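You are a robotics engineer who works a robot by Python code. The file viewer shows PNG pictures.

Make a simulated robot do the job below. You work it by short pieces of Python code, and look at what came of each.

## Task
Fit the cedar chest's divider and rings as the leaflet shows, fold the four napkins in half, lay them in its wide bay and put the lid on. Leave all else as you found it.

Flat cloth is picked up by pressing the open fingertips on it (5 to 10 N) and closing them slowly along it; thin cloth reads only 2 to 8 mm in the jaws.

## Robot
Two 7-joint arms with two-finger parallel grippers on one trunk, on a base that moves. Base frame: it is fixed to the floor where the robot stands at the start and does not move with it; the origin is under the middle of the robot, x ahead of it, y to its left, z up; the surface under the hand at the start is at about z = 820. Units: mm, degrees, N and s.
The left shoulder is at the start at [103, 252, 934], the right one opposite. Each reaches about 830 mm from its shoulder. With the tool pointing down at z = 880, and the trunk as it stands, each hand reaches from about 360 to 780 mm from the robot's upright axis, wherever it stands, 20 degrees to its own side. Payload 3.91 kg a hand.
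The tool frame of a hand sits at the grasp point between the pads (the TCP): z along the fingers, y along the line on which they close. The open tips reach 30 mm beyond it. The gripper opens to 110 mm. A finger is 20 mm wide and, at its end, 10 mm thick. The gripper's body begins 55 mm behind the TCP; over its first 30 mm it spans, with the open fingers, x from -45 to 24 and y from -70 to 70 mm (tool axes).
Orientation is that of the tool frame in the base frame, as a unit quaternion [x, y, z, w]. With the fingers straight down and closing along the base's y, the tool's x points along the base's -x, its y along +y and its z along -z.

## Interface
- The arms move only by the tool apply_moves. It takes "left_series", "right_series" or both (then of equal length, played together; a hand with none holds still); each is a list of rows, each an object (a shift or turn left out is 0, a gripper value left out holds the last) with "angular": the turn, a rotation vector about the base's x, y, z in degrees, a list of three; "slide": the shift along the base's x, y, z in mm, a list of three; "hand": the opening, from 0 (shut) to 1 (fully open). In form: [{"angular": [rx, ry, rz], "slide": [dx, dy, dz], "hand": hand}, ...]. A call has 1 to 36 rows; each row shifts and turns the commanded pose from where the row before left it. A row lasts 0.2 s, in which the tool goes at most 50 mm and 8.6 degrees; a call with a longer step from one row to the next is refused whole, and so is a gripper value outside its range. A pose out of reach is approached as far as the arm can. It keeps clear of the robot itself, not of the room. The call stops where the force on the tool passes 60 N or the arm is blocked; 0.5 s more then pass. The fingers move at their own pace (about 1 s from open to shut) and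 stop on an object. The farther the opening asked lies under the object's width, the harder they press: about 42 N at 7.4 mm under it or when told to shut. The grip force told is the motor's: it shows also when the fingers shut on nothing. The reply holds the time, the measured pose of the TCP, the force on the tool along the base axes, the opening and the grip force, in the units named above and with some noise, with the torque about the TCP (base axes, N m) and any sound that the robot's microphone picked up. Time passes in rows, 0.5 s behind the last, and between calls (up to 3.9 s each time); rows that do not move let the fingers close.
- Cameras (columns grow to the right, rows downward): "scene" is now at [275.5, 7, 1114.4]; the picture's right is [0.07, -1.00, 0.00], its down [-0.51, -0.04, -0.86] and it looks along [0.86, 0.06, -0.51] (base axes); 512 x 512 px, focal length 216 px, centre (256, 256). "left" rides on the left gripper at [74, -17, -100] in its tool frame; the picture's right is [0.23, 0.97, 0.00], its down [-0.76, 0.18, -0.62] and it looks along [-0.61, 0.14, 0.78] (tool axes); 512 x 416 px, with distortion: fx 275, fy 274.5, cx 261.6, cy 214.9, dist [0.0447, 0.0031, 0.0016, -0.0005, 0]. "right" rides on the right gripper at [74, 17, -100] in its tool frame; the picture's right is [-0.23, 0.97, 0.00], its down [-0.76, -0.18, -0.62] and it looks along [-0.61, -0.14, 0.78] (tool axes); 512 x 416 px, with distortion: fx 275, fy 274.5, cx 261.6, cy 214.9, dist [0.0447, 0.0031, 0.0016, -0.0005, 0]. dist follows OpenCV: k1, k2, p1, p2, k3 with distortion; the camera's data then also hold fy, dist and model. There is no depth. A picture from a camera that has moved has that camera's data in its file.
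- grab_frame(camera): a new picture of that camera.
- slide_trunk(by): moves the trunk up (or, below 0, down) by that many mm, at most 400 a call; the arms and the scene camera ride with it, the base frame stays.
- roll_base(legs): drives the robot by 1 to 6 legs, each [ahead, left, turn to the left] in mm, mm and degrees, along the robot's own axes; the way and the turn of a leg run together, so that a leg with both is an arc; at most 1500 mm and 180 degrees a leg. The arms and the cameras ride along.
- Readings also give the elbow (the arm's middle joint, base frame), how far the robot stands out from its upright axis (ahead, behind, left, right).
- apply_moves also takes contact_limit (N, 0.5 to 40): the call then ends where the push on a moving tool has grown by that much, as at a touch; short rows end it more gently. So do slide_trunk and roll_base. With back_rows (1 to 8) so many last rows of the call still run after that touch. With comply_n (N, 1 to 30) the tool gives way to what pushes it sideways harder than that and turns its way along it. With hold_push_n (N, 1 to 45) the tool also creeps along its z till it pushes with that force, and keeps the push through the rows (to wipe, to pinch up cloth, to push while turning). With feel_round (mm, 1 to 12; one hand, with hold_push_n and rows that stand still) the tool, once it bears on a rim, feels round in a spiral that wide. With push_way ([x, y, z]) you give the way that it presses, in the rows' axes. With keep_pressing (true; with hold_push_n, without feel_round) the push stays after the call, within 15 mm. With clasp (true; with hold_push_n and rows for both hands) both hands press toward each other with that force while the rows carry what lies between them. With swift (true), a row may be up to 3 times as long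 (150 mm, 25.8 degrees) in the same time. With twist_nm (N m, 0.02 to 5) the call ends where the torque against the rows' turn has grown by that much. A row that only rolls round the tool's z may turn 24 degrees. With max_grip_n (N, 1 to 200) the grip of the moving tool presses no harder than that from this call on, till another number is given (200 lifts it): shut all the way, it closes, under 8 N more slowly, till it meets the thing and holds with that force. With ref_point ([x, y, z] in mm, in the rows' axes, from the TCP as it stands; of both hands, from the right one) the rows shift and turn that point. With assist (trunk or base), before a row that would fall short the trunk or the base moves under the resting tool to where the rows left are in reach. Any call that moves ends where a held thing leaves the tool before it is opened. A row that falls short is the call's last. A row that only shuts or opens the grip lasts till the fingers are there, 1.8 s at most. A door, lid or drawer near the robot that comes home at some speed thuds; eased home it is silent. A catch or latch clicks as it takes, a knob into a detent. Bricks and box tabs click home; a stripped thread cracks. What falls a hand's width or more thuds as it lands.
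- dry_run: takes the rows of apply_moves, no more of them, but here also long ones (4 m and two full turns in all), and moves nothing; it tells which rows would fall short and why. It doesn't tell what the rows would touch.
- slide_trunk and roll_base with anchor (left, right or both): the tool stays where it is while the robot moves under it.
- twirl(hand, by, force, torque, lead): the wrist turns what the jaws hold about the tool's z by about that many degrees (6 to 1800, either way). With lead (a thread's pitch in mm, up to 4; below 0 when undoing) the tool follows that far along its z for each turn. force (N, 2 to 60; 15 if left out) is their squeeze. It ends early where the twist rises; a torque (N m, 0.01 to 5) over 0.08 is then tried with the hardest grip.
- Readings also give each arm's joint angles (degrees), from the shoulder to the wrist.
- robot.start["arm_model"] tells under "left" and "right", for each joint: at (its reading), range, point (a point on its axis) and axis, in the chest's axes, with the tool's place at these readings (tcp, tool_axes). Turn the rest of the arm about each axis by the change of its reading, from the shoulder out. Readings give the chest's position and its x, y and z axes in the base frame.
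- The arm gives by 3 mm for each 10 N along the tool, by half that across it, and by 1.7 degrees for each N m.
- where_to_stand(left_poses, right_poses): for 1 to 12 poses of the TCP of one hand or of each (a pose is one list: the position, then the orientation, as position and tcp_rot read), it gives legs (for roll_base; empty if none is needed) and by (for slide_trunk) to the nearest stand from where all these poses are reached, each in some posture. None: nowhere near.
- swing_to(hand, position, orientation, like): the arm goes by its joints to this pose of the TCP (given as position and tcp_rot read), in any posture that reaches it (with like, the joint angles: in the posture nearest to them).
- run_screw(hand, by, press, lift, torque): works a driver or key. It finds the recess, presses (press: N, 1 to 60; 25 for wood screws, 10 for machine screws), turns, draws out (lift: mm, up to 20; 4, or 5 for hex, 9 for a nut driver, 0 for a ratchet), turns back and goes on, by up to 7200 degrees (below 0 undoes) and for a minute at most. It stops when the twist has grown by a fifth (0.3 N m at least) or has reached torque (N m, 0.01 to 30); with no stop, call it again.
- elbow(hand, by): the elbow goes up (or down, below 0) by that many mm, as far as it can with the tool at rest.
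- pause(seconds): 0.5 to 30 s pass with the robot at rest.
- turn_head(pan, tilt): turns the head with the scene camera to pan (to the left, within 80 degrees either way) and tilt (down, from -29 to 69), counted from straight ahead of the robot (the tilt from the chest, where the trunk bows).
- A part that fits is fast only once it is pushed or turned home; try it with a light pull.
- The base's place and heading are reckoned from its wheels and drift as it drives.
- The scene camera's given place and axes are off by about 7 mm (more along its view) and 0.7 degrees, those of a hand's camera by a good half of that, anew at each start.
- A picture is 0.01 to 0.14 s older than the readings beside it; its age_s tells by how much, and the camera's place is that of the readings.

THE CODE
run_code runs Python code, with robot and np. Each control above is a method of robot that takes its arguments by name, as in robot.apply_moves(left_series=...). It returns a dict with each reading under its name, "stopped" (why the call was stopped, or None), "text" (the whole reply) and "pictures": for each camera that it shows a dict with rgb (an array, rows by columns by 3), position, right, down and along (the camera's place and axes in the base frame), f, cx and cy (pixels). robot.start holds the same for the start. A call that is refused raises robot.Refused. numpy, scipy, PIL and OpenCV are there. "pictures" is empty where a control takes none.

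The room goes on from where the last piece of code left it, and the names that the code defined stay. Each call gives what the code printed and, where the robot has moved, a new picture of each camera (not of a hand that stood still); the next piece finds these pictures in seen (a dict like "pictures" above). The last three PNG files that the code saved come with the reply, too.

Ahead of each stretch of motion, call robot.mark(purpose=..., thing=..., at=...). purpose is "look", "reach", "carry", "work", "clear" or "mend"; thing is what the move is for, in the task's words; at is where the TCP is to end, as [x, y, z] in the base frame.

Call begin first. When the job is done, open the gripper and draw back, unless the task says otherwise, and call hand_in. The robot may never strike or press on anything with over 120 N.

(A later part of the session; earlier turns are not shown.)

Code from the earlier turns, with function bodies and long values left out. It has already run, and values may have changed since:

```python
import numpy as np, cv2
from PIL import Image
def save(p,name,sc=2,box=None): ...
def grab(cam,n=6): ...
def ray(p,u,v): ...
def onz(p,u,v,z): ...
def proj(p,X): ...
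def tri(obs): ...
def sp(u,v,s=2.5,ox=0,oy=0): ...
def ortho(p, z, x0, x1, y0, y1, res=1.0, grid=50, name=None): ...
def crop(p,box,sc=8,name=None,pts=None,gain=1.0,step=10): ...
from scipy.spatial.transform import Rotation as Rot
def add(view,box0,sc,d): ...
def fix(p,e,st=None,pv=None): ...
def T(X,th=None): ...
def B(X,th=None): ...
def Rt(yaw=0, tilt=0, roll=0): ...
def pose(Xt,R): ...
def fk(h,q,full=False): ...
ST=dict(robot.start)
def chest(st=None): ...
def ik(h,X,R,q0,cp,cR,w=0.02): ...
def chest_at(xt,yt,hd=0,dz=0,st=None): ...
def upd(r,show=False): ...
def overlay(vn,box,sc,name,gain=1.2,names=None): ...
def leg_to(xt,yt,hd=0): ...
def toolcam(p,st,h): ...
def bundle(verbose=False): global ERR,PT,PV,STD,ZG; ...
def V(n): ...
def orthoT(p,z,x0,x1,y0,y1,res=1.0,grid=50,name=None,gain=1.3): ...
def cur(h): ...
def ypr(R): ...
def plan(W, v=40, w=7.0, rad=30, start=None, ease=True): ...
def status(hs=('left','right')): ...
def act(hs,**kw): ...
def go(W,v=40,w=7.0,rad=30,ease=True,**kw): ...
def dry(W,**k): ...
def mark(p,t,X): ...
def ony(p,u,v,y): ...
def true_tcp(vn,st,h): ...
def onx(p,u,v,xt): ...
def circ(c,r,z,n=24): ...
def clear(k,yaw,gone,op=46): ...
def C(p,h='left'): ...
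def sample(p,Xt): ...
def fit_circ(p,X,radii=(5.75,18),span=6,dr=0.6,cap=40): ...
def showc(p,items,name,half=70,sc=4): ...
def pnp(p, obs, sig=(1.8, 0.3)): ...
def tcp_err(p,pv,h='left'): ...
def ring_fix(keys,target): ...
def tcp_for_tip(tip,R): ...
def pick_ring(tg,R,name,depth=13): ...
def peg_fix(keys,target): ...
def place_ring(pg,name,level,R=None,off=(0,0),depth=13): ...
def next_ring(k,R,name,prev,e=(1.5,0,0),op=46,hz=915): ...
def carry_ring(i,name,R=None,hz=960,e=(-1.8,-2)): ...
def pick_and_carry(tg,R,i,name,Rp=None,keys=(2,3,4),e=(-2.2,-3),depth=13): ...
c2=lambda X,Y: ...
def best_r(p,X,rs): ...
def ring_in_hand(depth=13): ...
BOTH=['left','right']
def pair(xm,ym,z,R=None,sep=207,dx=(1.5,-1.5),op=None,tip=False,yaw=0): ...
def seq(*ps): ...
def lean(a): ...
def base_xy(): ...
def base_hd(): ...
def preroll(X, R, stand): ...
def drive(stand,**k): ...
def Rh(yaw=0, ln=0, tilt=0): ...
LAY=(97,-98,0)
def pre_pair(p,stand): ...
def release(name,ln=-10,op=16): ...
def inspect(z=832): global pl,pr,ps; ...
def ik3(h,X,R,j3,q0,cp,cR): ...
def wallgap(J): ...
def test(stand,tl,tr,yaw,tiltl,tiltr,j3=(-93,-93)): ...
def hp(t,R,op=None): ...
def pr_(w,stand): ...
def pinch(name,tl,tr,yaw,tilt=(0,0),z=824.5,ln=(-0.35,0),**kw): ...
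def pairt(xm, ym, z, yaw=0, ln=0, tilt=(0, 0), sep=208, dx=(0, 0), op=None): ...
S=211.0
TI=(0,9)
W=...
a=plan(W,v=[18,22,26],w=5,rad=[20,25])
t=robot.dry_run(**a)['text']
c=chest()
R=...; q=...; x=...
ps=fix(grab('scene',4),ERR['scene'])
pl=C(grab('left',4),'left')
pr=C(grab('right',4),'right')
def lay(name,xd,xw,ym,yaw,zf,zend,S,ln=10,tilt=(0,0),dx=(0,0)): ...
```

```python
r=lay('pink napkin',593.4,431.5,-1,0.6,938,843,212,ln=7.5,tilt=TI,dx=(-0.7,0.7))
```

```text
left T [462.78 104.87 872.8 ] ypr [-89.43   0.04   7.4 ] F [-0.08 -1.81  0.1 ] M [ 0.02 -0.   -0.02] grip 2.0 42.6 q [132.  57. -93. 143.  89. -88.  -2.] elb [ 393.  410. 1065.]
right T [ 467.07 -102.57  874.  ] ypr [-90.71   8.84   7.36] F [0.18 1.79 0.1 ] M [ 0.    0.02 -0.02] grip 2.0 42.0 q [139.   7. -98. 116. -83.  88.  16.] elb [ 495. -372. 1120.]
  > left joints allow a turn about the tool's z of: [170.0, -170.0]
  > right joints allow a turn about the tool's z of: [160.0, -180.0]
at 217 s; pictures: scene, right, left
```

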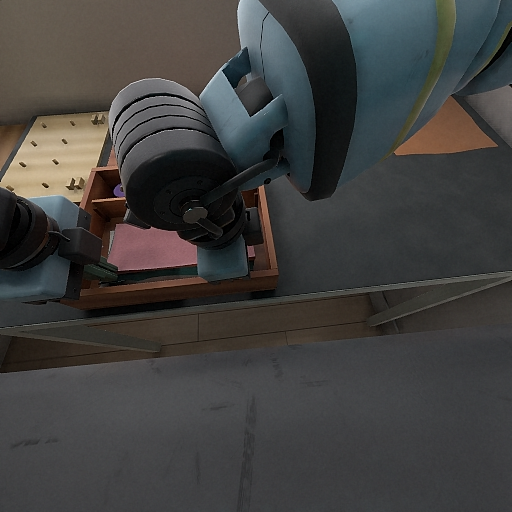

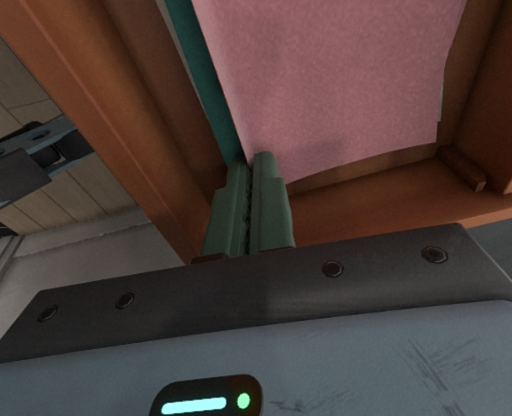

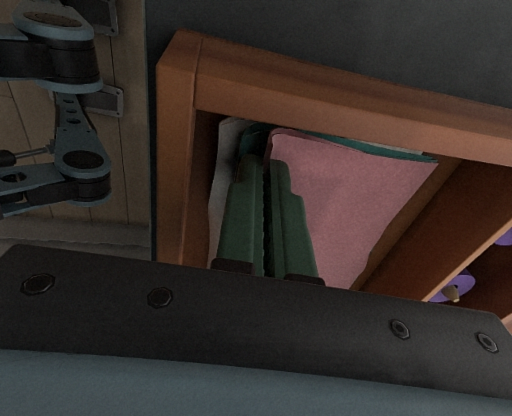

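```python
def release(name,ln=-8,op=18,tilt=(0,0)):
    xl,Rl=cur('left');xr,Rr=cur('right');ax=-T(lean(ln).apply([0,0,1]))
    mark('clear',name,xl+[25,0,78])
    act(BOTH,left_series=[{'hand':op/110}],right_series=[{'hand':op/110}])
    W={h:[(x+ax*26,R,None),(x+[25,0,78],Rh(0,-2,t),None)] for h,x,R,t in(('left',xl,Rl,tilt[0]),('right',xr,Rr,tilt[1]))}
    return go(W,v=[12,25],rad=10)
r=release('pink napkin',tilt=TI);inspect(836)
```

```text
left T [462.71 105.08 872.7 ] ypr [-89.42  -0.13   7.26] F [-0.06 -0.4   0.1 ] M [ 0.05 -0.01  0.  ] grip 17.9 0.0 q [132.  57. -93. 143.  89. -89.  -2.] elb [ 393.  409. 1064.]
right T [ 466.73 -102.21  873.9 ] ypr [-90.7    8.75   7.28] F [-0.04  0.41 -0.1 ] M [-0.06 -0.    0.  ] grip 17.9 0.0 q [139.   7. -98. 116. -83.  88.  16.] elb [ 495. -372. 1120.]
  > left_mean force: [0.06, -0.7, 0.15]
  > right_mean force: [-0.14, 0.7, 0.01]
  > left joints allow a turn about the tool's z of: [170.0, -170.0]
  > right joints allow a turn about the tool's z of: [160.0, -180.0]
left T [487.9 105.  951.2] ypr [-89.86   0.25   2.18] F [-0.51 -0.02 -0.1 ] M [ 0.01 -0.08 -0.01] grip 17.9 0.2 q [141.  54. -87. 131. 106. -95. -11.] elb [ 396.  400. 1100.]
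right T [ 491.87 -102.59  953.1 ] ypr [-90.16   9.03   2.17] F [-0.11  0.62 -0.2 ] M [-0.1  -0.03  0.  ] grip 17.9 0.1 q [144.   9. -91. 106. -72.  96.   5.] elb [ 484. -381. 1150.]
  > left joints allow a turn about the tool's z of: [160.0, -190.0]
  > right joints allow a turn about the tool's z of: [160.0, -180.0]
at 220 s; pictures: scene, right, left, a.png, b.png, c.png
```

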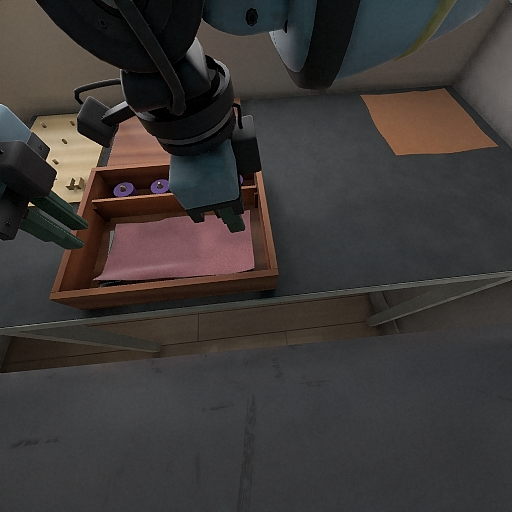

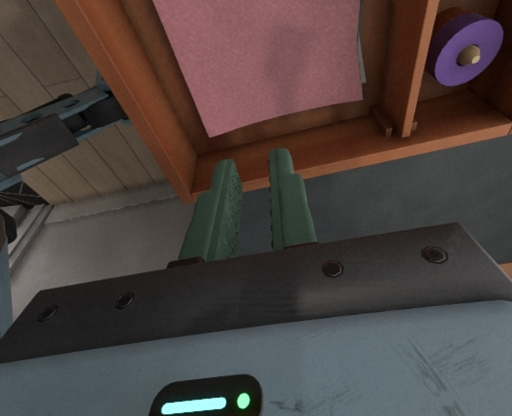

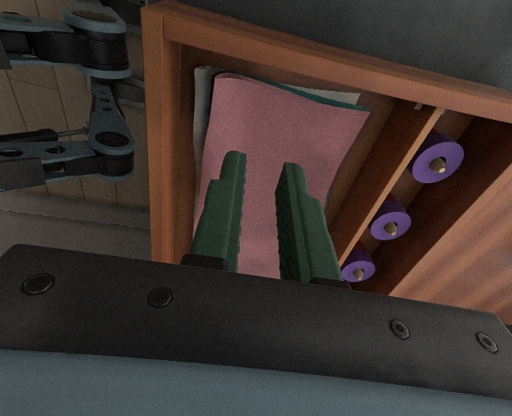

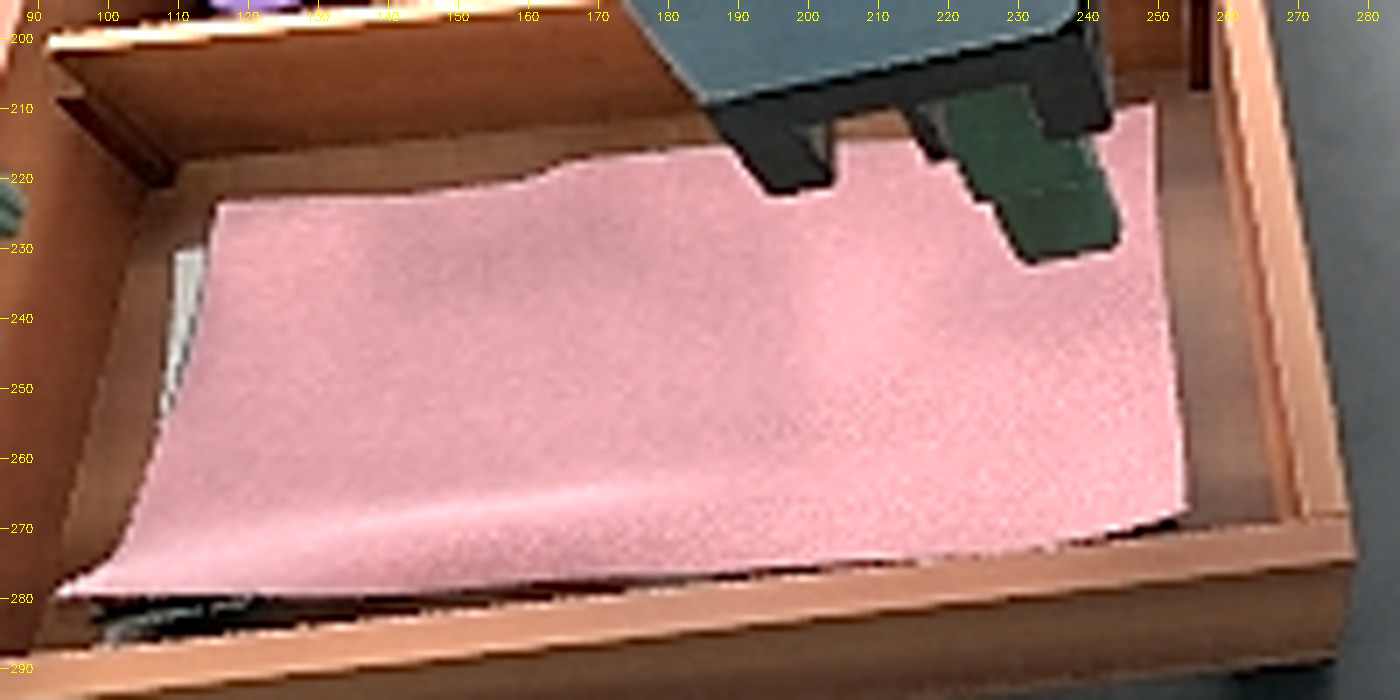

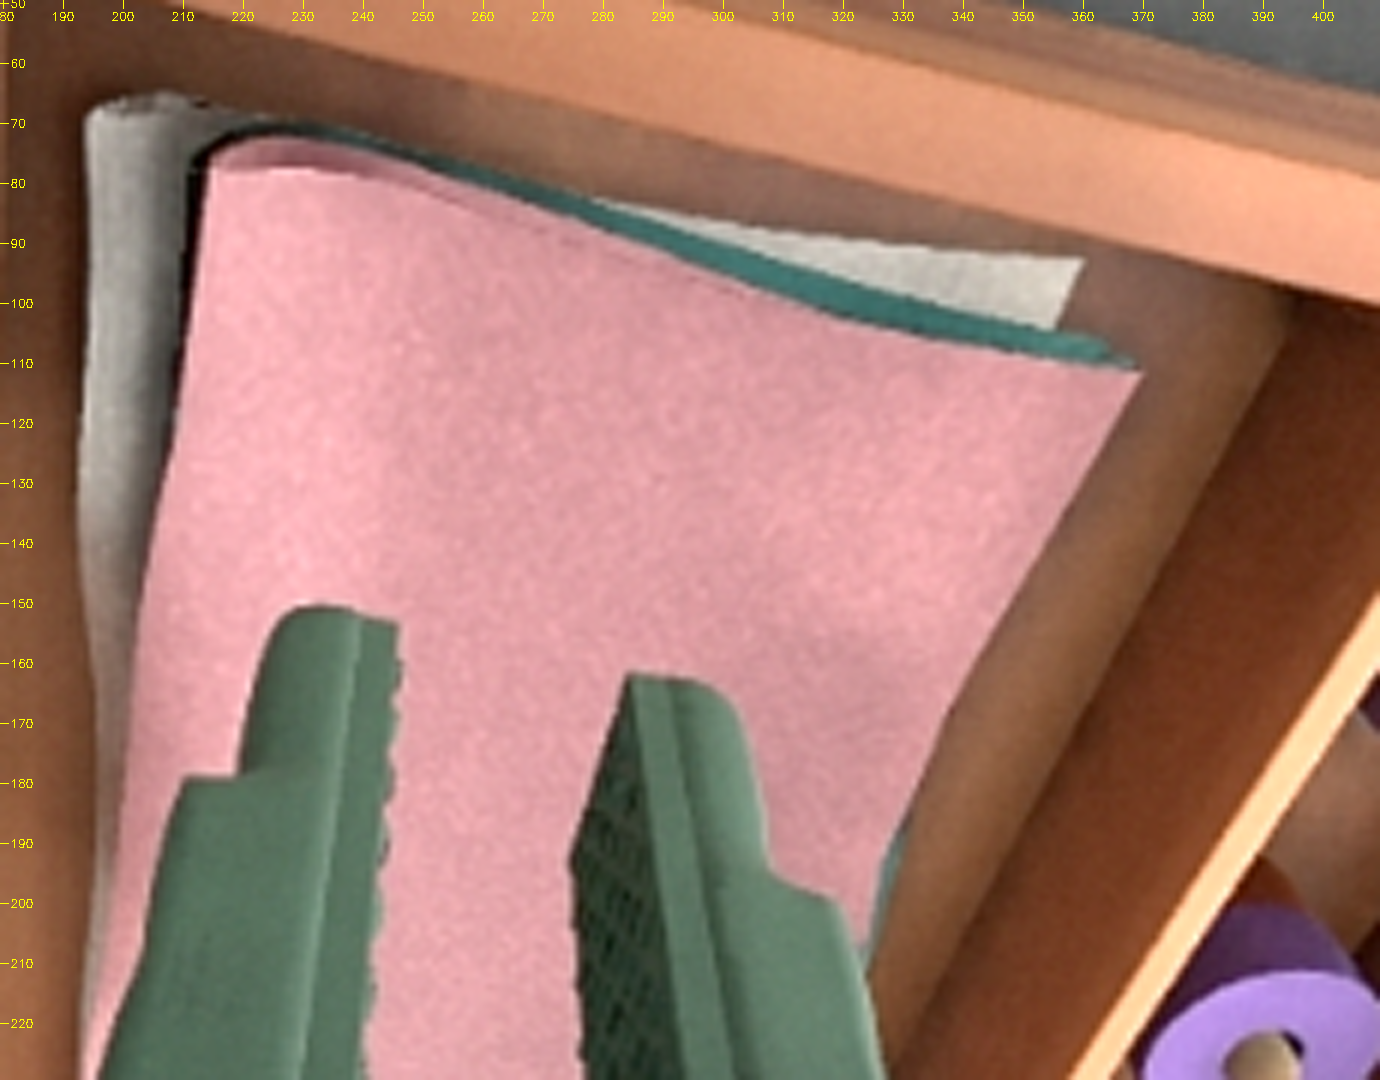

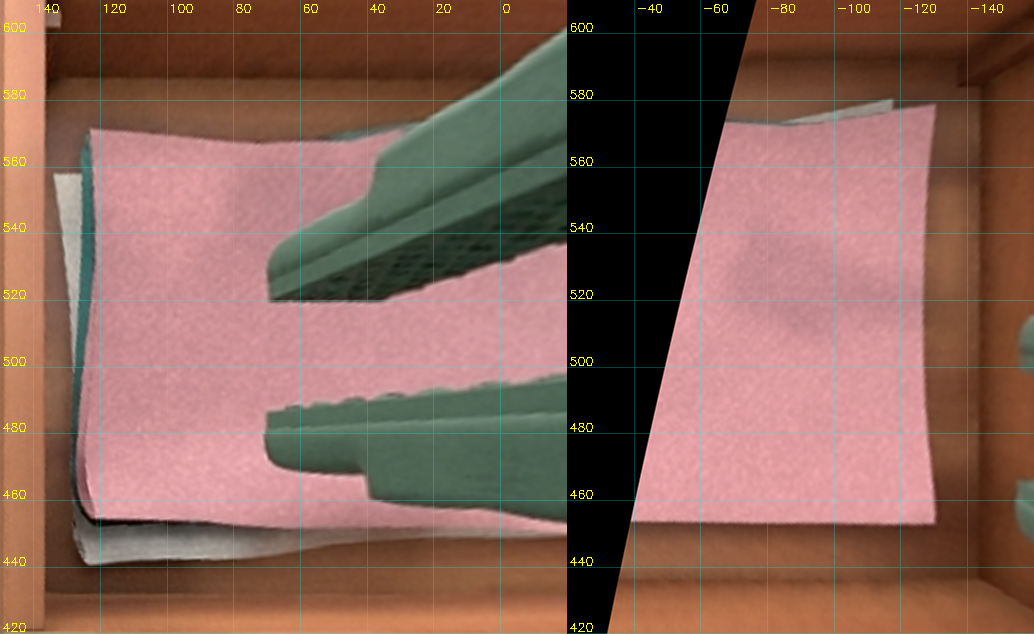

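```python
X,res=tri([(pl,*sp(208,160,6,180,50)),(ps,*sp(55,595,7,85,195))]);print('high corner',T(X),res)
SO=(245,-235,-21)
test(SO,(834,-502,822),(835,-708,822),0,12,12)
TO=(12,12)
Wt=seq(*[pre_pair(pairt(*a,0,0,TO,206,op=40),SO) for a in((815,-585,915),(835,-605,822),(825,-595,940),(770,-540,1012))])
print([w[0] for w in Wt['left']],[w[0] for w in Wt['right']])
print(robot.dry_run(**plan(Wt,v=45,w=8,rad=0))['text'])
```

```text
high corner [455.96 125.59 849.9 ] [array([1. , 0.9]), array([-0.3,  0.5])]
(245, -235, -21) l q[125.   1. -93.  53.  97. -77. -17.] e0 m24 elb[ 715. -171. 1043.] | r q[125.  11. -93.  37. -99.  90. -86.] e0 m25 elb[ 526. -653. 1040.] gap[214, 56, 51, 54, 55]
[array([ 712.86, -128.57,  946.42]), array([ 738.52, -140.47,  853.42]), array([ 725.69, -134.52,  971.42]), array([ 655.12, -101.82, 1043.42])] [array([ 783.79, -321.98,  946.42]), array([ 809.45, -333.87,  853.42]), array([ 796.62, -327.93,  971.42]), array([ 726.04, -295.22, 1043.42])]
every row is in reach
at 220 s; pictures: scene
```

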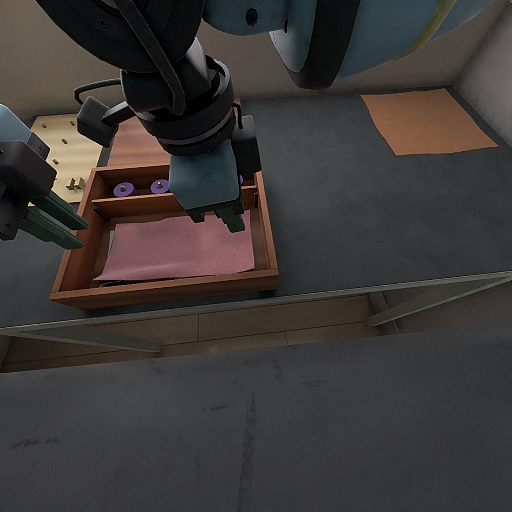

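```python
W={h:Wt[h][:1] for h in BOTH}
mark('reach','orange napkin',[815,-476,946]);go(W,v=40,w=8)
def postroll(X,stand):
    Rz=Rot.from_euler('z',stand[2]-base_hd(),degrees=True);return Rz.apply(np.array(X)-np.r_[base_xy(),0])+[stand[0],stand[1],0]
e=postroll(T(ST['right_elbow']),SO);print('elbow after',e);assert e[1]>-672
r=drive(SO)
pl=C(grab('left',3),'left');pr=C(grab('right',3),'right');ps=fix(grab('scene',3),ERR['scene'])
Image.fromarray(np.hstack([orthoT(pl,821.5,680,1000,-660,-430,0.4,20,gain=1.6),orthoT(pr,821.5,680,1000,-800,-580,0.4,20,gain=1.6)])).save('a.png')
orthoT(ps,818,600,1020,-800,-400,0.5,50,'b.png');
```

```text
left T [ 712.79 -128.63  946.3 ] ypr [-70.16  11.71   0.27] F [-0.49  0.08  0.  ] M [ 0.01 -0.06  0.01] grip 39.8 0.1 q [134.   6. -88.  62. 100. -86. -12.] elb [ 511.  149. 1091.]
right T [ 783.2  -322.29  945.8 ] ypr [-69.88  12.24   0.02] F [0.01 0.71 0.3 ] M [-0.1   0.01 -0.03] grip 39.8 0.1 q [136.  15. -98.  48. -90.  97. -80.] elb [ 493. -418. 1101.]
  > left joints allow a turn about the tool's z of: [160.0, -190.0]
  > right joints allow a turn about the tool's z of: [250.0, -90.0]
elbow after [ 508.52 -671.71 1101.  ]
left T [ 824.7  -468.32  945.9 ] ypr [-89.42  11.74   0.17] F [-0.33 -0.15  0.  ] M [ 0.03 -0.06  0.01] grip 39.8 0.1 q [134.   6. -88.  62. 100. -85. -12.] elb [ 725. -139. 1091.]
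right T [ 828.48 -674.57  945.2 ] ypr [-89.    12.23   0.09] F [0.08 0.49 0.3 ] M [-0.07  0.   -0.01] grip 39.8 0.1 q [136.  15. -98.  48. -90.  97. -80.] elb [ 522. -669. 1101.]
base [ 249.55 -235.85] -20.46 [750.0, 320.0, 320.0, 380.0]
at 224 s; pictures: scene, right, left, a.png, b.png
```

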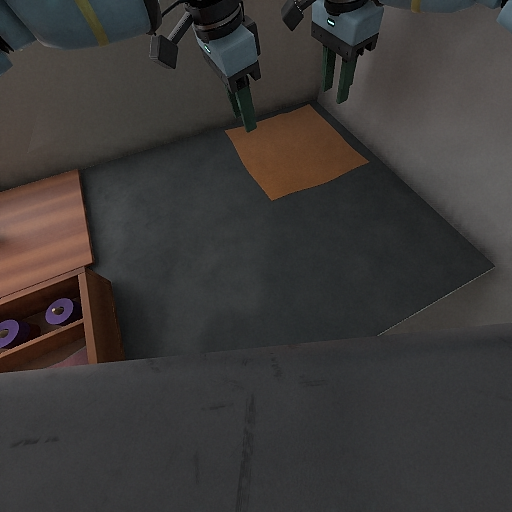

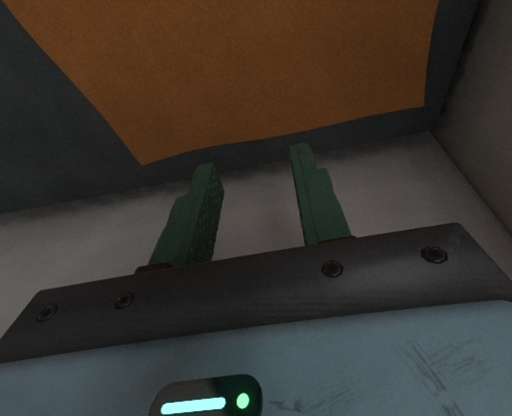

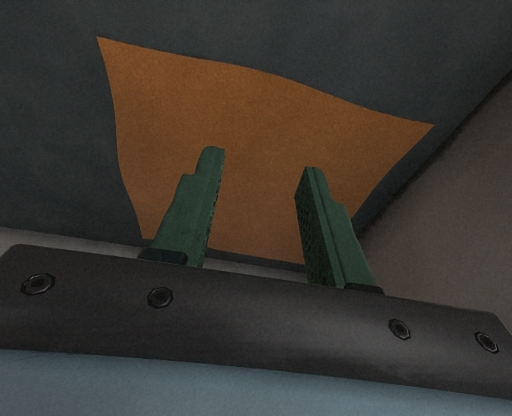

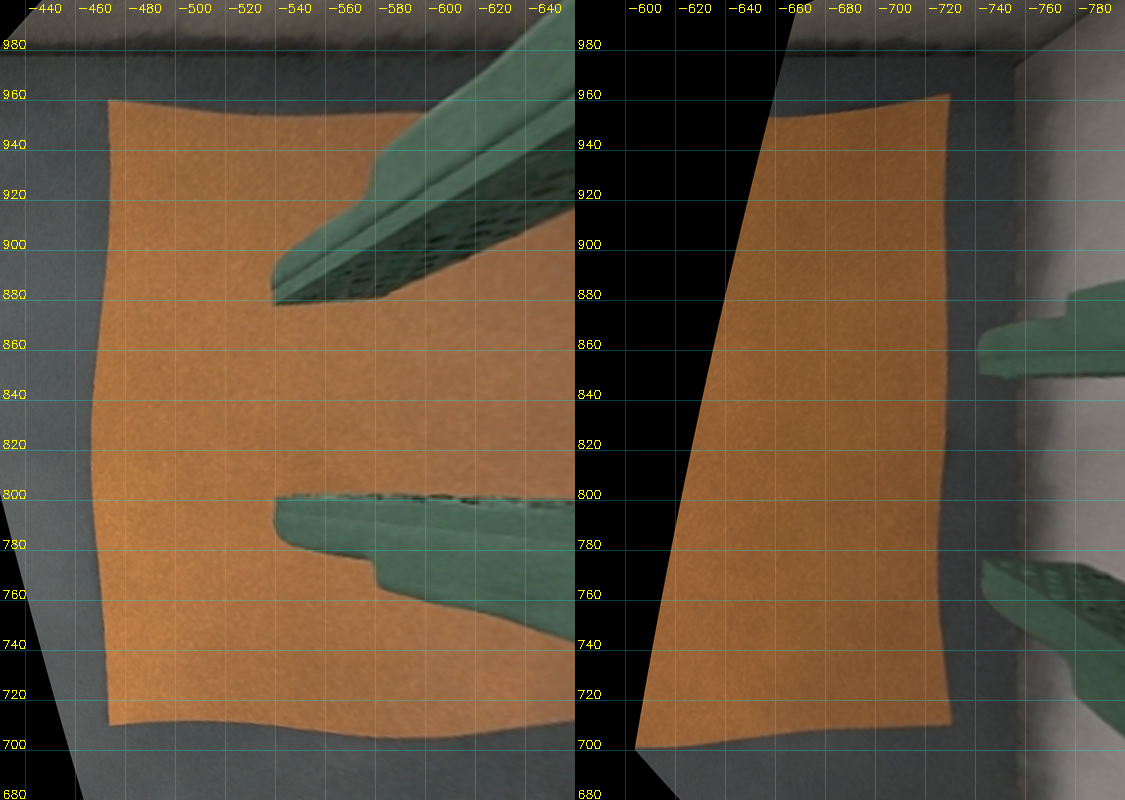

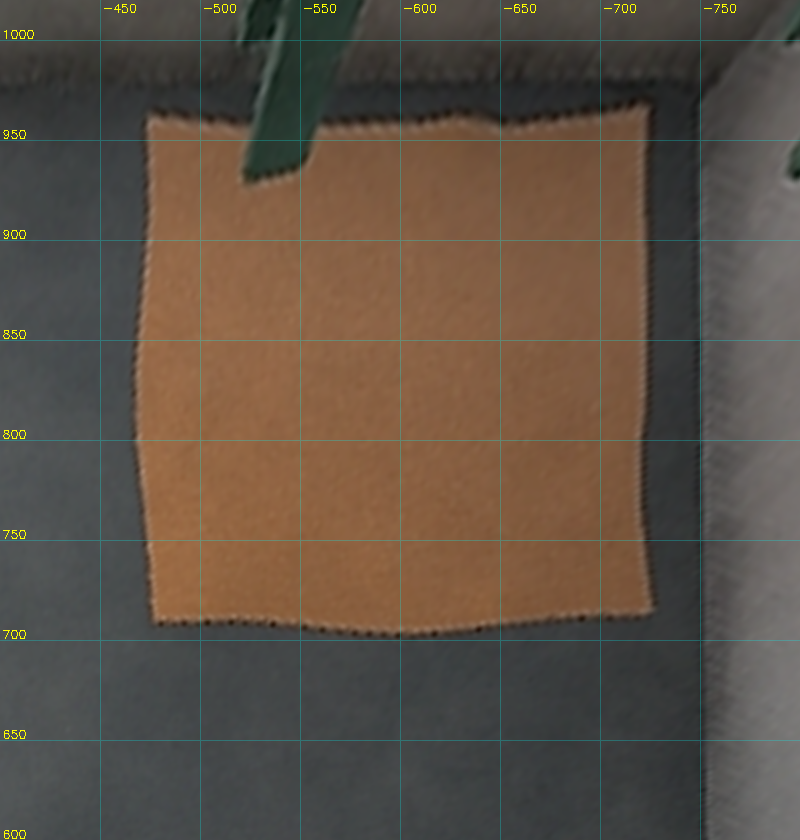

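```python
TO=(8,11);c=chest();R=Rh(0.2,0,TO[1])
q,n,m,J=ik3('right',B(tcp_for_tip((833.5,-704,823),R)),R,-98,ST['right_joint angles'],*c);g=wallgap(J);print(q,J[3],g)
assert min(g)>22
r=pinch('orange napkin',(834.5,-494),(833.5,-704),0.2,tilt=TO,z=825,ln=(-0.4,0))
pl=C(grab('left',2),'left');pr=C(grab('right',2),'right')
Image.fromarray(np.hstack([orthoT(pl,822,690,990,-600,-430,0.45,20,gain=1.6),orthoT(pr,822,690,990,-770,-600,0.45,20,gain=1.6)])).save('a.png')
```

```text
[127.42  16.51 -98.    45.53 -93.6   88.97 -81.5 ] [ 525.24 -677.16 1049.32] [211, 32, 35, 46, 55]
left T [ 834.72 -489.11  856.1 ] ypr [-89.78   8.25   0.4 ] F [-0.41 -0.04  0.4 ] M [ 0.02 -0.06  0.01] grip 39.8 0.0 q [126.  -1. -91.  52.  94. -82. -17.] elb [ 715. -176. 1043.]
right T [ 833.18 -698.27  857.5 ] ypr [-89.74  10.99   0.02] F [0.09 0.59 0.3 ] M [-0.08  0.01  0.  ] grip 39.8 0.0 q [ 128.   16. -100.   46.  -92.   89.  -82.] elb [ 525. -677. 1054.]
  > left joints allow a turn about the tool's z of: [150.0, -190.0]
  > right joints allow a turn about the tool's z of: [250.0, -90.0]
left T [ 834.17 -489.43  853.2 ] ypr [-89.8    8.44   0.72] F [ 0.11 -0.62  7.  ] M [ 0.08 -0.14  0.01] grip 40.0 0.7 q [125.  -1. -91.  52.  94. -82. -17.] elb [ 716. -176. 1040.]
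right T [ 833.27 -698.39  855.1 ] ypr [-89.83  11.01   0.19] F [0.82 0.07 7.6 ] M [-0.07  0.07  0.01] grip 39.8 0.0 q [ 128.   16. -100.   45.  -92.   88.  -82.] elb [ 525. -677. 1053.]
  > left_mean force: [-0.06, -0.4, 4.41]
  > right_mean force: [0.43, 0.33, 5.0]
  > left joints allow a turn about the tool's z of: [150.0, -190.0]
  > right joints allow a turn about the tool's z of: [250.0, -90.0]
left T [ 833.85 -489.49  853.2 ] ypr [-89.62   8.17   0.48] F [ 0.4  -0.06  8.2 ] M [ 0.07 -0.08  0.  ] grip 2.0 41.8 q [125.  -1. -91.  52.  94. -82. -17.] elb [ 715. -178. 1040.]
right T [ 832.68 -697.59  854.8 ] ypr [-90.02  11.11   0.45] F [-0.03 -0.2   6.9 ] M [-0.08  0.03  0.  ] grip 2.0 42.1 q [ 128.   17. -100.   46.  -92.   88.  -81.] elb [ 524. -678. 1053.]
  > left_mean force: [0.83, -0.28, 6.94]
  > right_mean force: [-0.88, 0.19, 6.93]
  > left joints allow a turn about the tool's z of: [150.0, -190.0]
  > right joints allow a turn about the tool's z of: [250.0, -90.0]
at 231 s; pictures: scene, right, left, a.png
```

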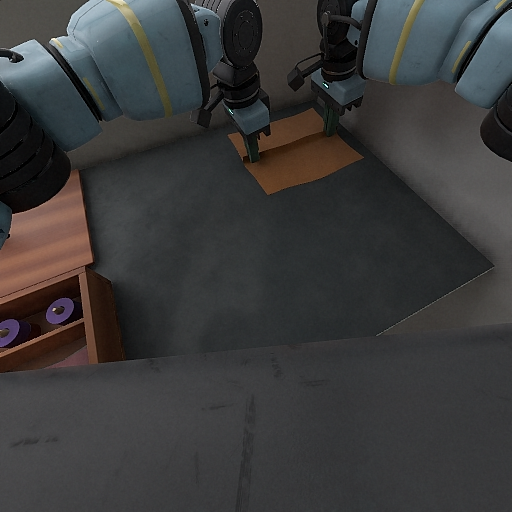

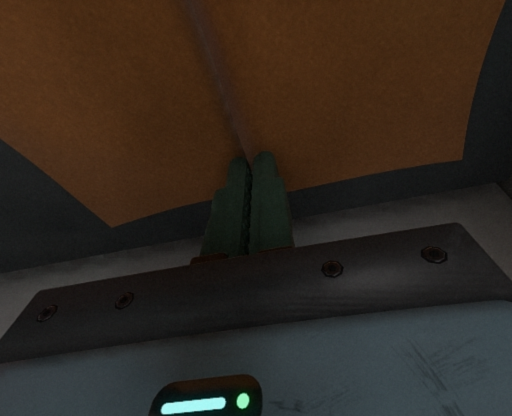

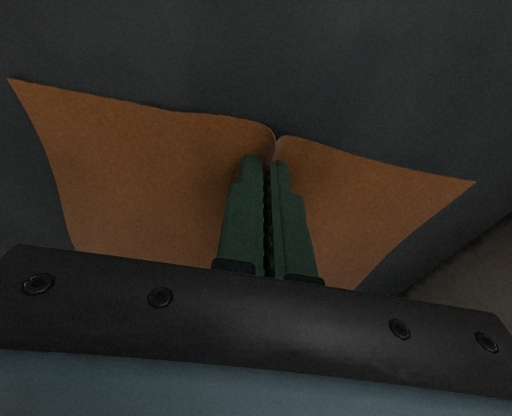

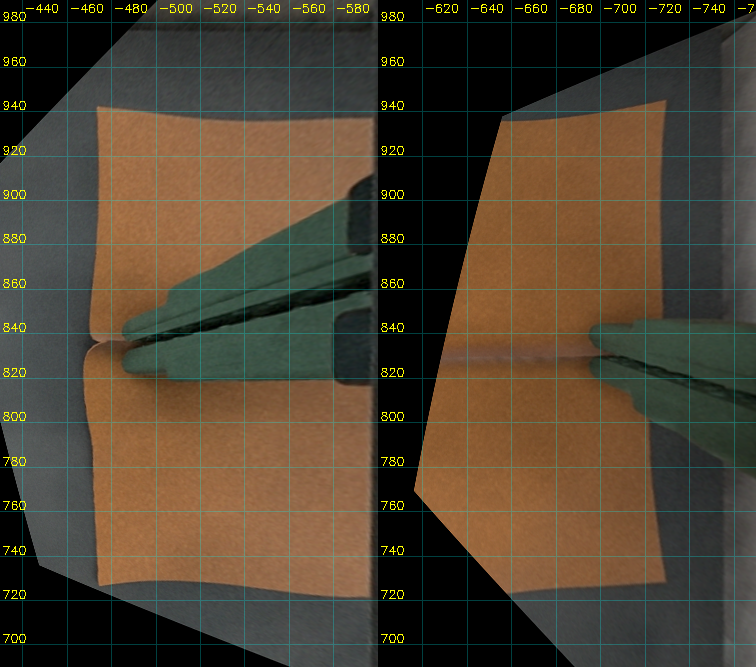

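```python
LAY=(83,-98,0);S=209.0
W=seq(pairt(833,-580,940,0.2,0,TO,S),pairt(822,-490,1012,-6,0,TO,S),pre_pair(pairt(573,-3,1012,0,0,TO,S),LAY))
a=plan(W,v=[18,22,26],w=5,rad=[20,25]);t=robot.dry_run(**a)['text'];print(t);assert 'every row' in t
c=chest();q=ST['right_joint angles'];x,R=cur('right');gs=[]
for row in a['right_series']:
    x=x+T(row['slide']);R=Rot.from_rotvec(row['angular'],degrees=True)*R;q,n,m,J=ik3('right',B(x),R,-92,q,*c);gs.append(min(wallgap(J)))
print(gs);assert min(gs)>22
mark('work','orange napkin',W['left'][-1][0]);act(BOTH,**a)
assert min(ST[h+'_grip_width'] for h in BOTH)>1
mark('carry','orange napkin',[573,102,1042]);r=drive(LAY)
ps=fix(grab('scene',4),ERR['scene']);pl=C(grab('left',4),'left');pr=C(grab('right',4),'right')
Image.fromarray(np.hstack([orthoT(pl,880,400,700,-40,180,0.4,20),orthoT(pr,880,400,700,-190,-20,0.4,20)])).save('a.png')
crop(ps,(40,90,300,300),5,'b.png',gain=1.8);
```

```text
every row is in reach
[31, 33, 35, 39, 43, 49, 53, 58, 60, 65, 70, 76, 78, 74, 73, 75, 78, 83, 90, 98, 102]
left T [ 780.15 -217.87 1038.3 ] ypr [-110.82    8.24   -0.03] F [-0.74 -1.5  -0.2 ] M [ 0.01 -0.04  0.04] grip 2.0 41.8 q [ 139.   44.  -76.  102.  110. -104.  -28.] elb [ 722.   84. 1108.]
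right T [ 708.07 -411.48 1039.7 ] ypr [-110.47   10.89   -0.44] F [0.66 1.62 0.  ] M [-0.03  0.    0.03] grip 2.0 41.9 q [150.   6. -91.  79. -68. 107. -16.] elb [ 521. -609. 1180.]
  > left joints allow a turn about the tool's z of: [140.0, -210.0]
  > right joints allow a turn about the tool's z of: [130.0, -150.0]
left T [ 580.19   95.87 1039.1 ] ypr [-91.22   7.8   -0.03] F [-0.55 -2.24  0.1 ] M [ 0.06 -0.06 -0.01] grip 2.0 42.0 q [ 139.   44.  -76.  102.  110. -104.  -28.] elb [ 425.  360. 1109.]
right T [ 577.13 -110.72 1040.  ] ypr [-91.09  10.79  -0.33] F [-0.4   1.99  0.2 ] M [ 0.01 -0.06 -0.02] grip 2.0 42.1 q [150.   6. -91.  79. -68. 107. -16.] elb [ 468. -359. 1180.]
base [ 92.41 -95.37] -0.76 [540.0, 320.0, 540.0, 320.0]
at 238 s; pictures: scene, right, left, a.png, b.png
```

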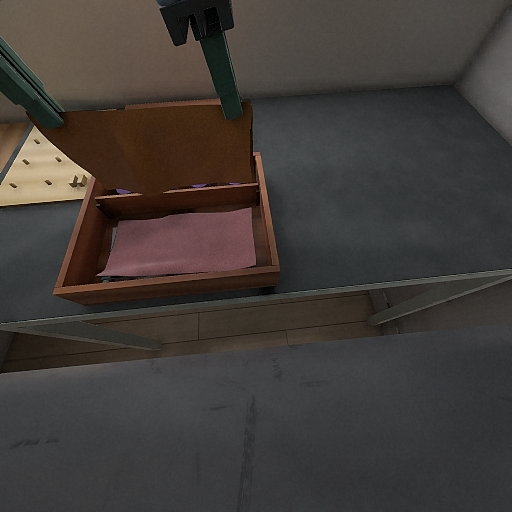

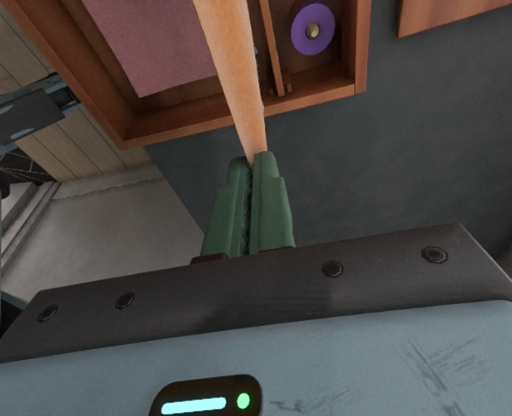

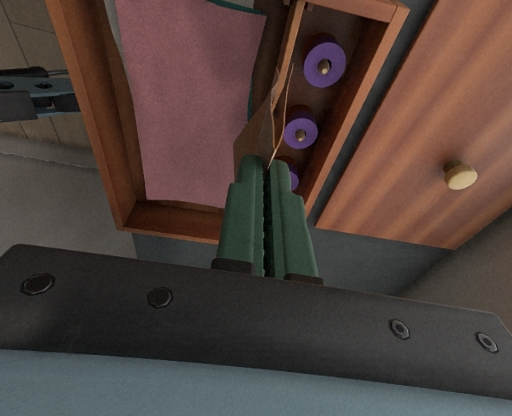

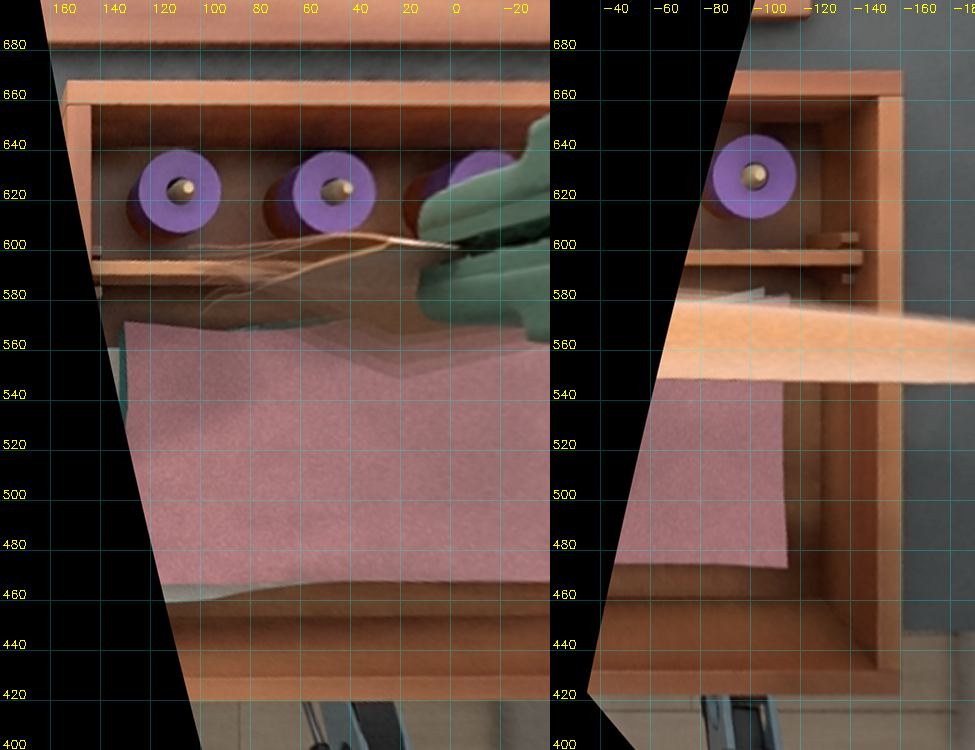

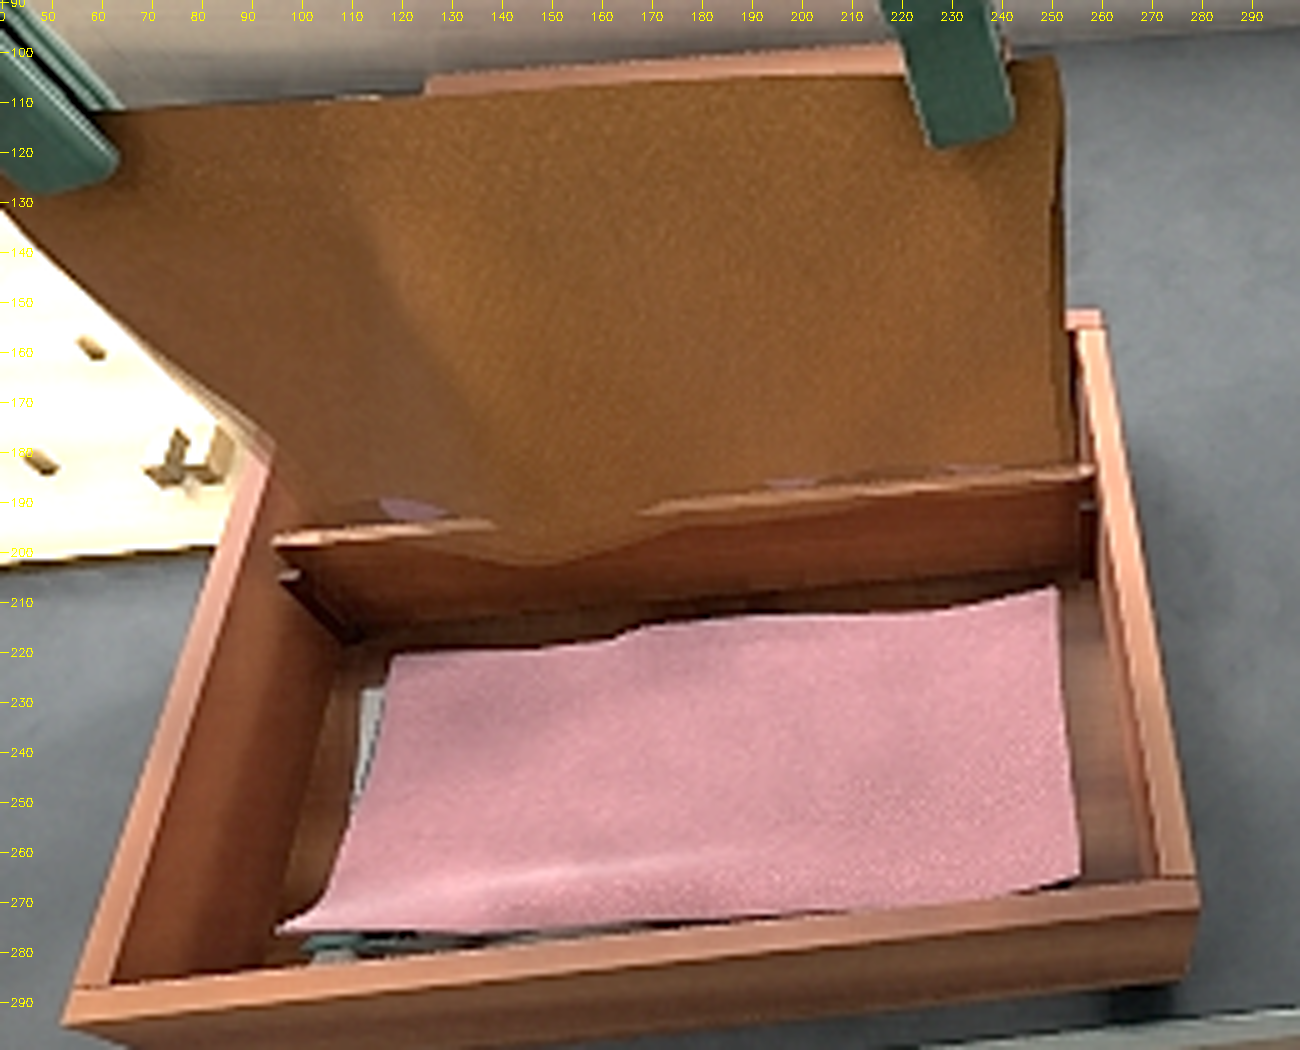

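```python
upd(robot.pause(seconds=1.5))
ps=fix(grab('scene',2),ERR['scene']);pl=C(grab('left',2),'left');pr=C(grab('right',2),'right')
crop(ps,(20,90,280,300),5,'a.png',gain=1.8);crop(pl,(200,30,340,190),7,'b.png',gain=1.8);crop(pr,(160,0,320,180),6,'c.png',gain=1.3);
```

```text
at 241 s; pictures: scene, a.png, b.png, c.png
```

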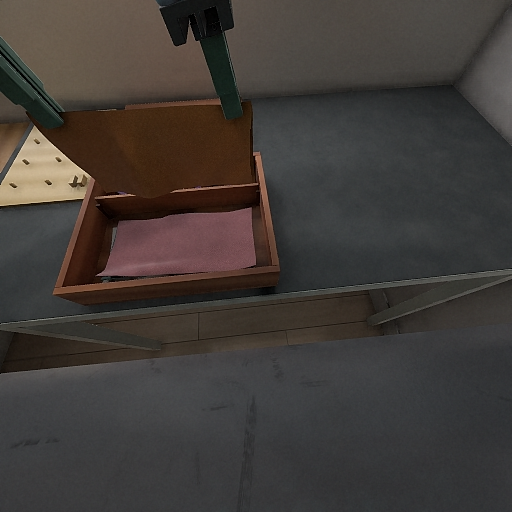

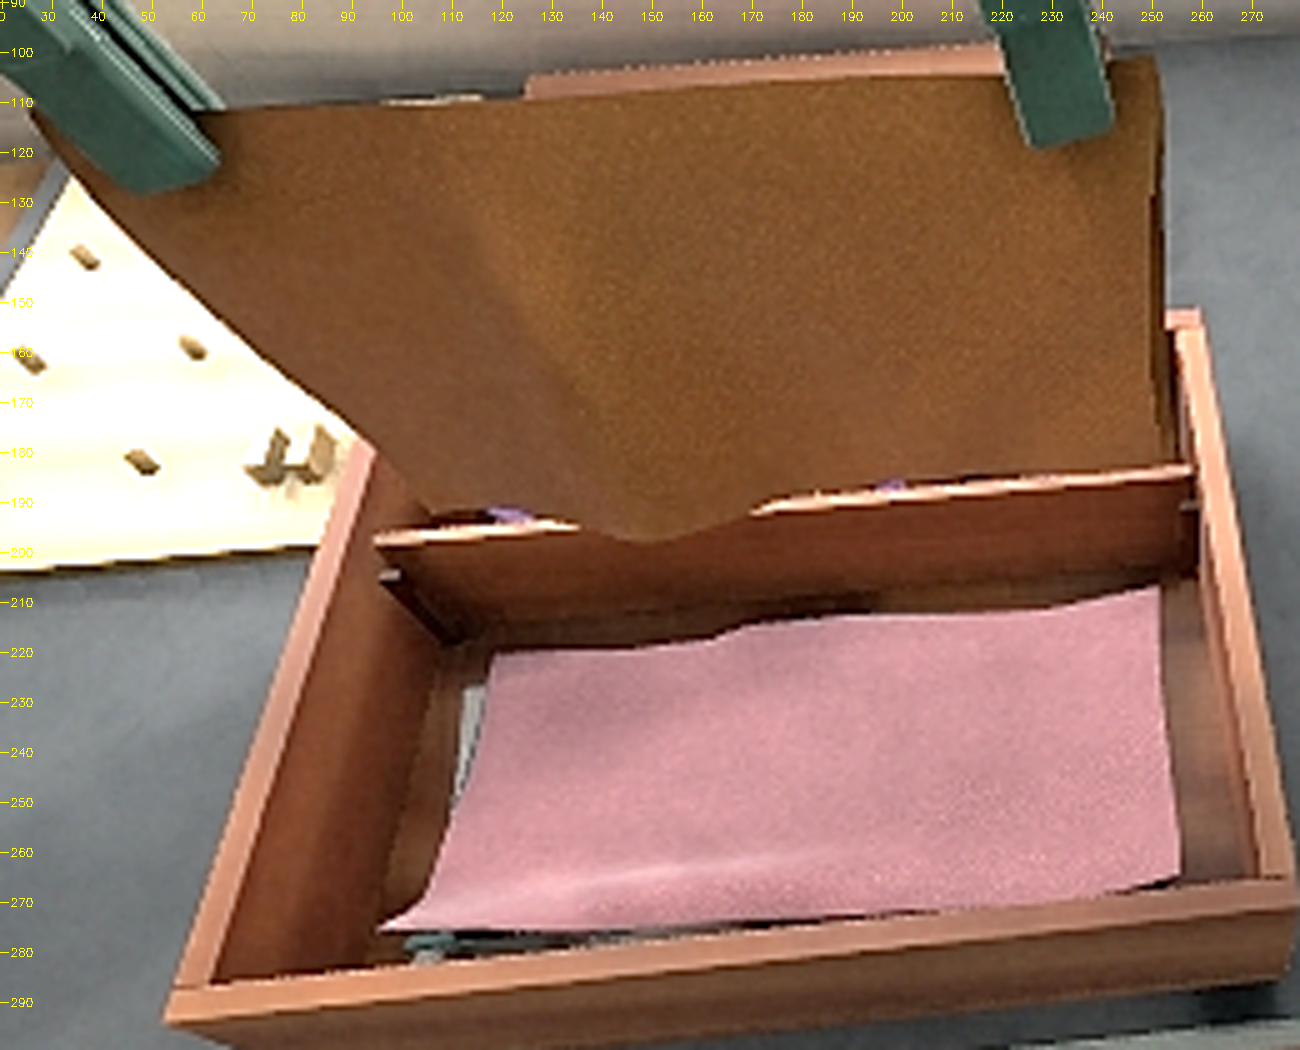

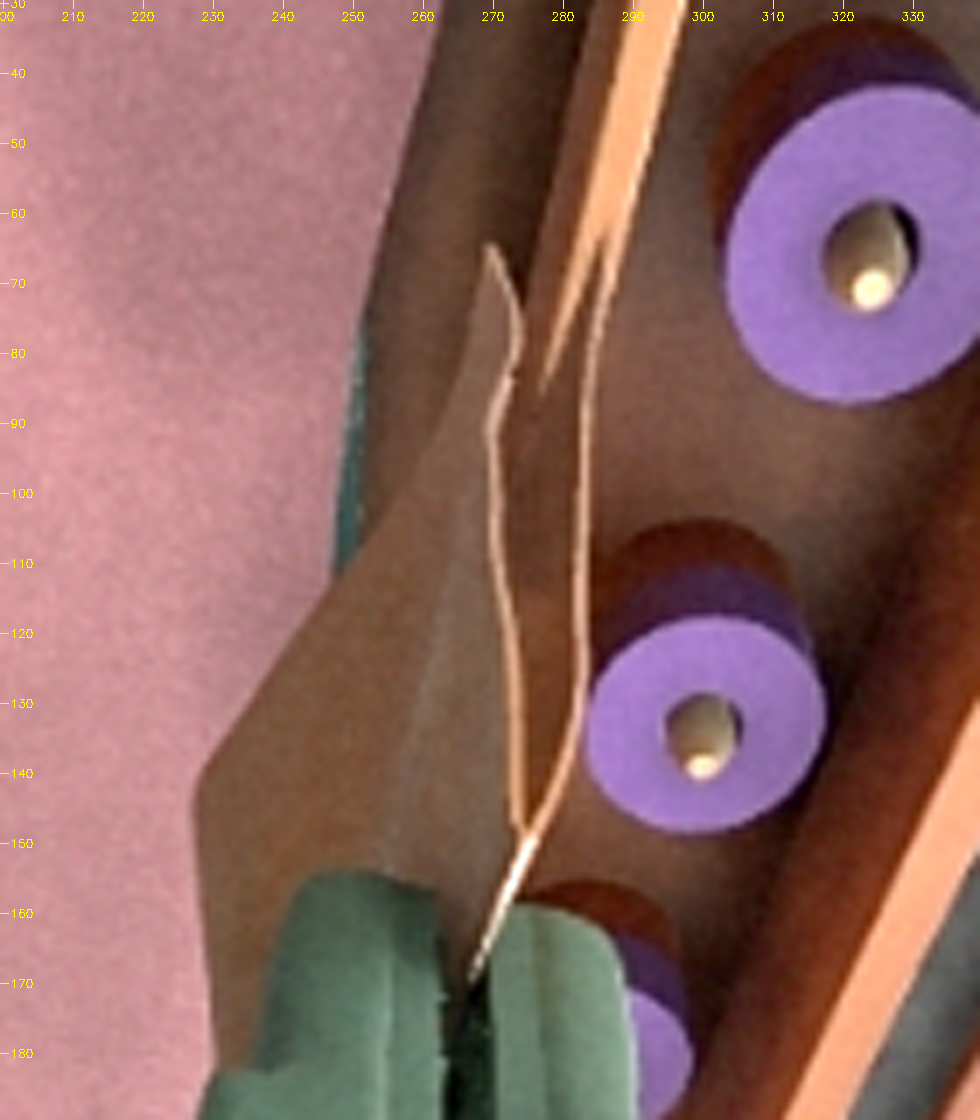

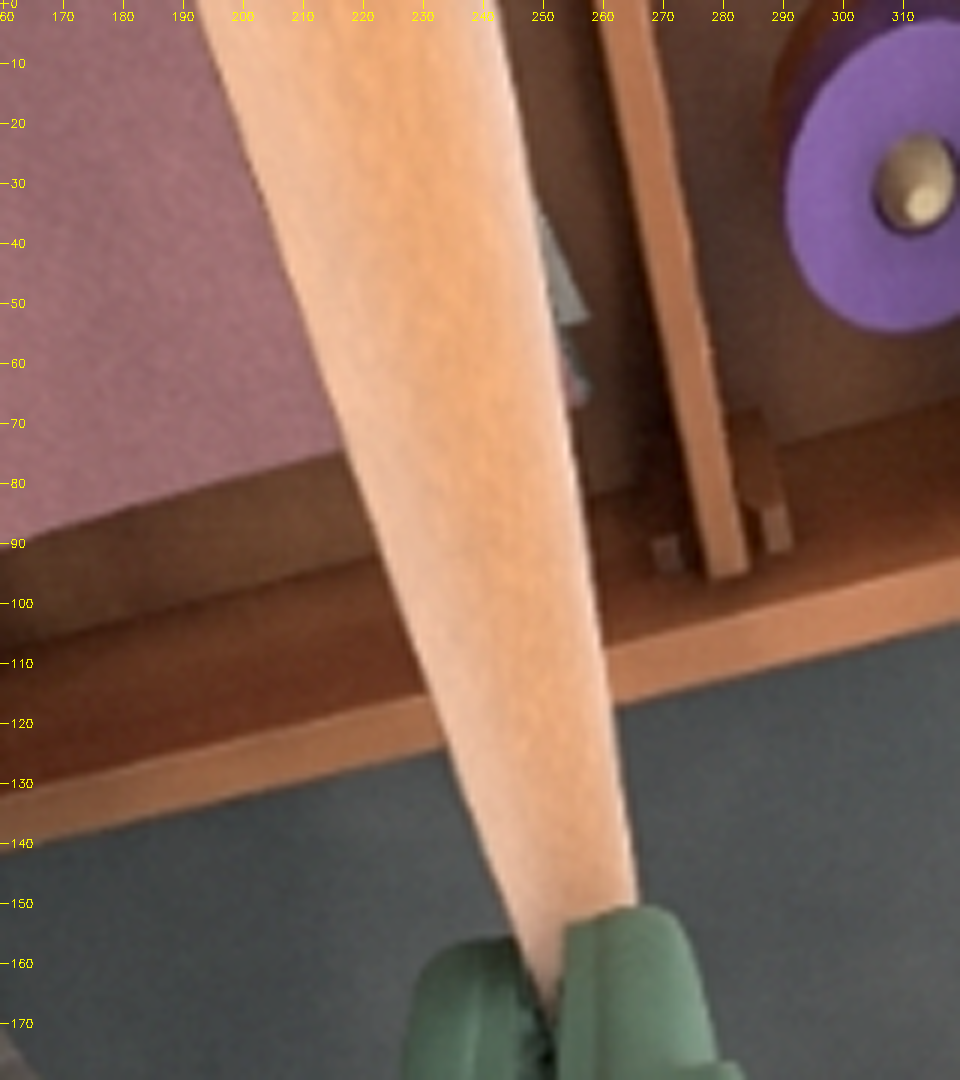

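```python
for ln in(8,7,6,5):
    try: r=lay('orange napkin',592.5,430.5,-3,0.6,940,847,208.5,ln=ln,tilt=(6,11),dx=(-0.7,0.7));print('lean',ln);break
    except AssertionError as e: print(ln,e)
```

```text
left T [461.94 104.69 877.9 ] ypr [-90.49   6.21   7.94] F [ 0.   -1.92  0.1 ] M [-0.01  0.   -0.03] grip 2.0 41.9 q [124.  61. -82. 142.  89. -87.  -8.] elb [ 367.  425. 1037.]
right T [ 465.43 -101.4   878.5 ] ypr [-91.07  10.91   8.15] F [0.04 2.22 0.2 ] M [ 0.    0.02 -0.02] grip 2.0 41.7 q [ 141.    6. -100.  115.  -82.   89.   16.] elb [ 487. -363. 1130.]
  > left joints allow a turn about the tool's z of: [160.0, -180.0]
  > right joints allow a turn about the tool's z of: [160.0, -180.0]
lean 8
at 246 s; pictures: scene, right, left
```

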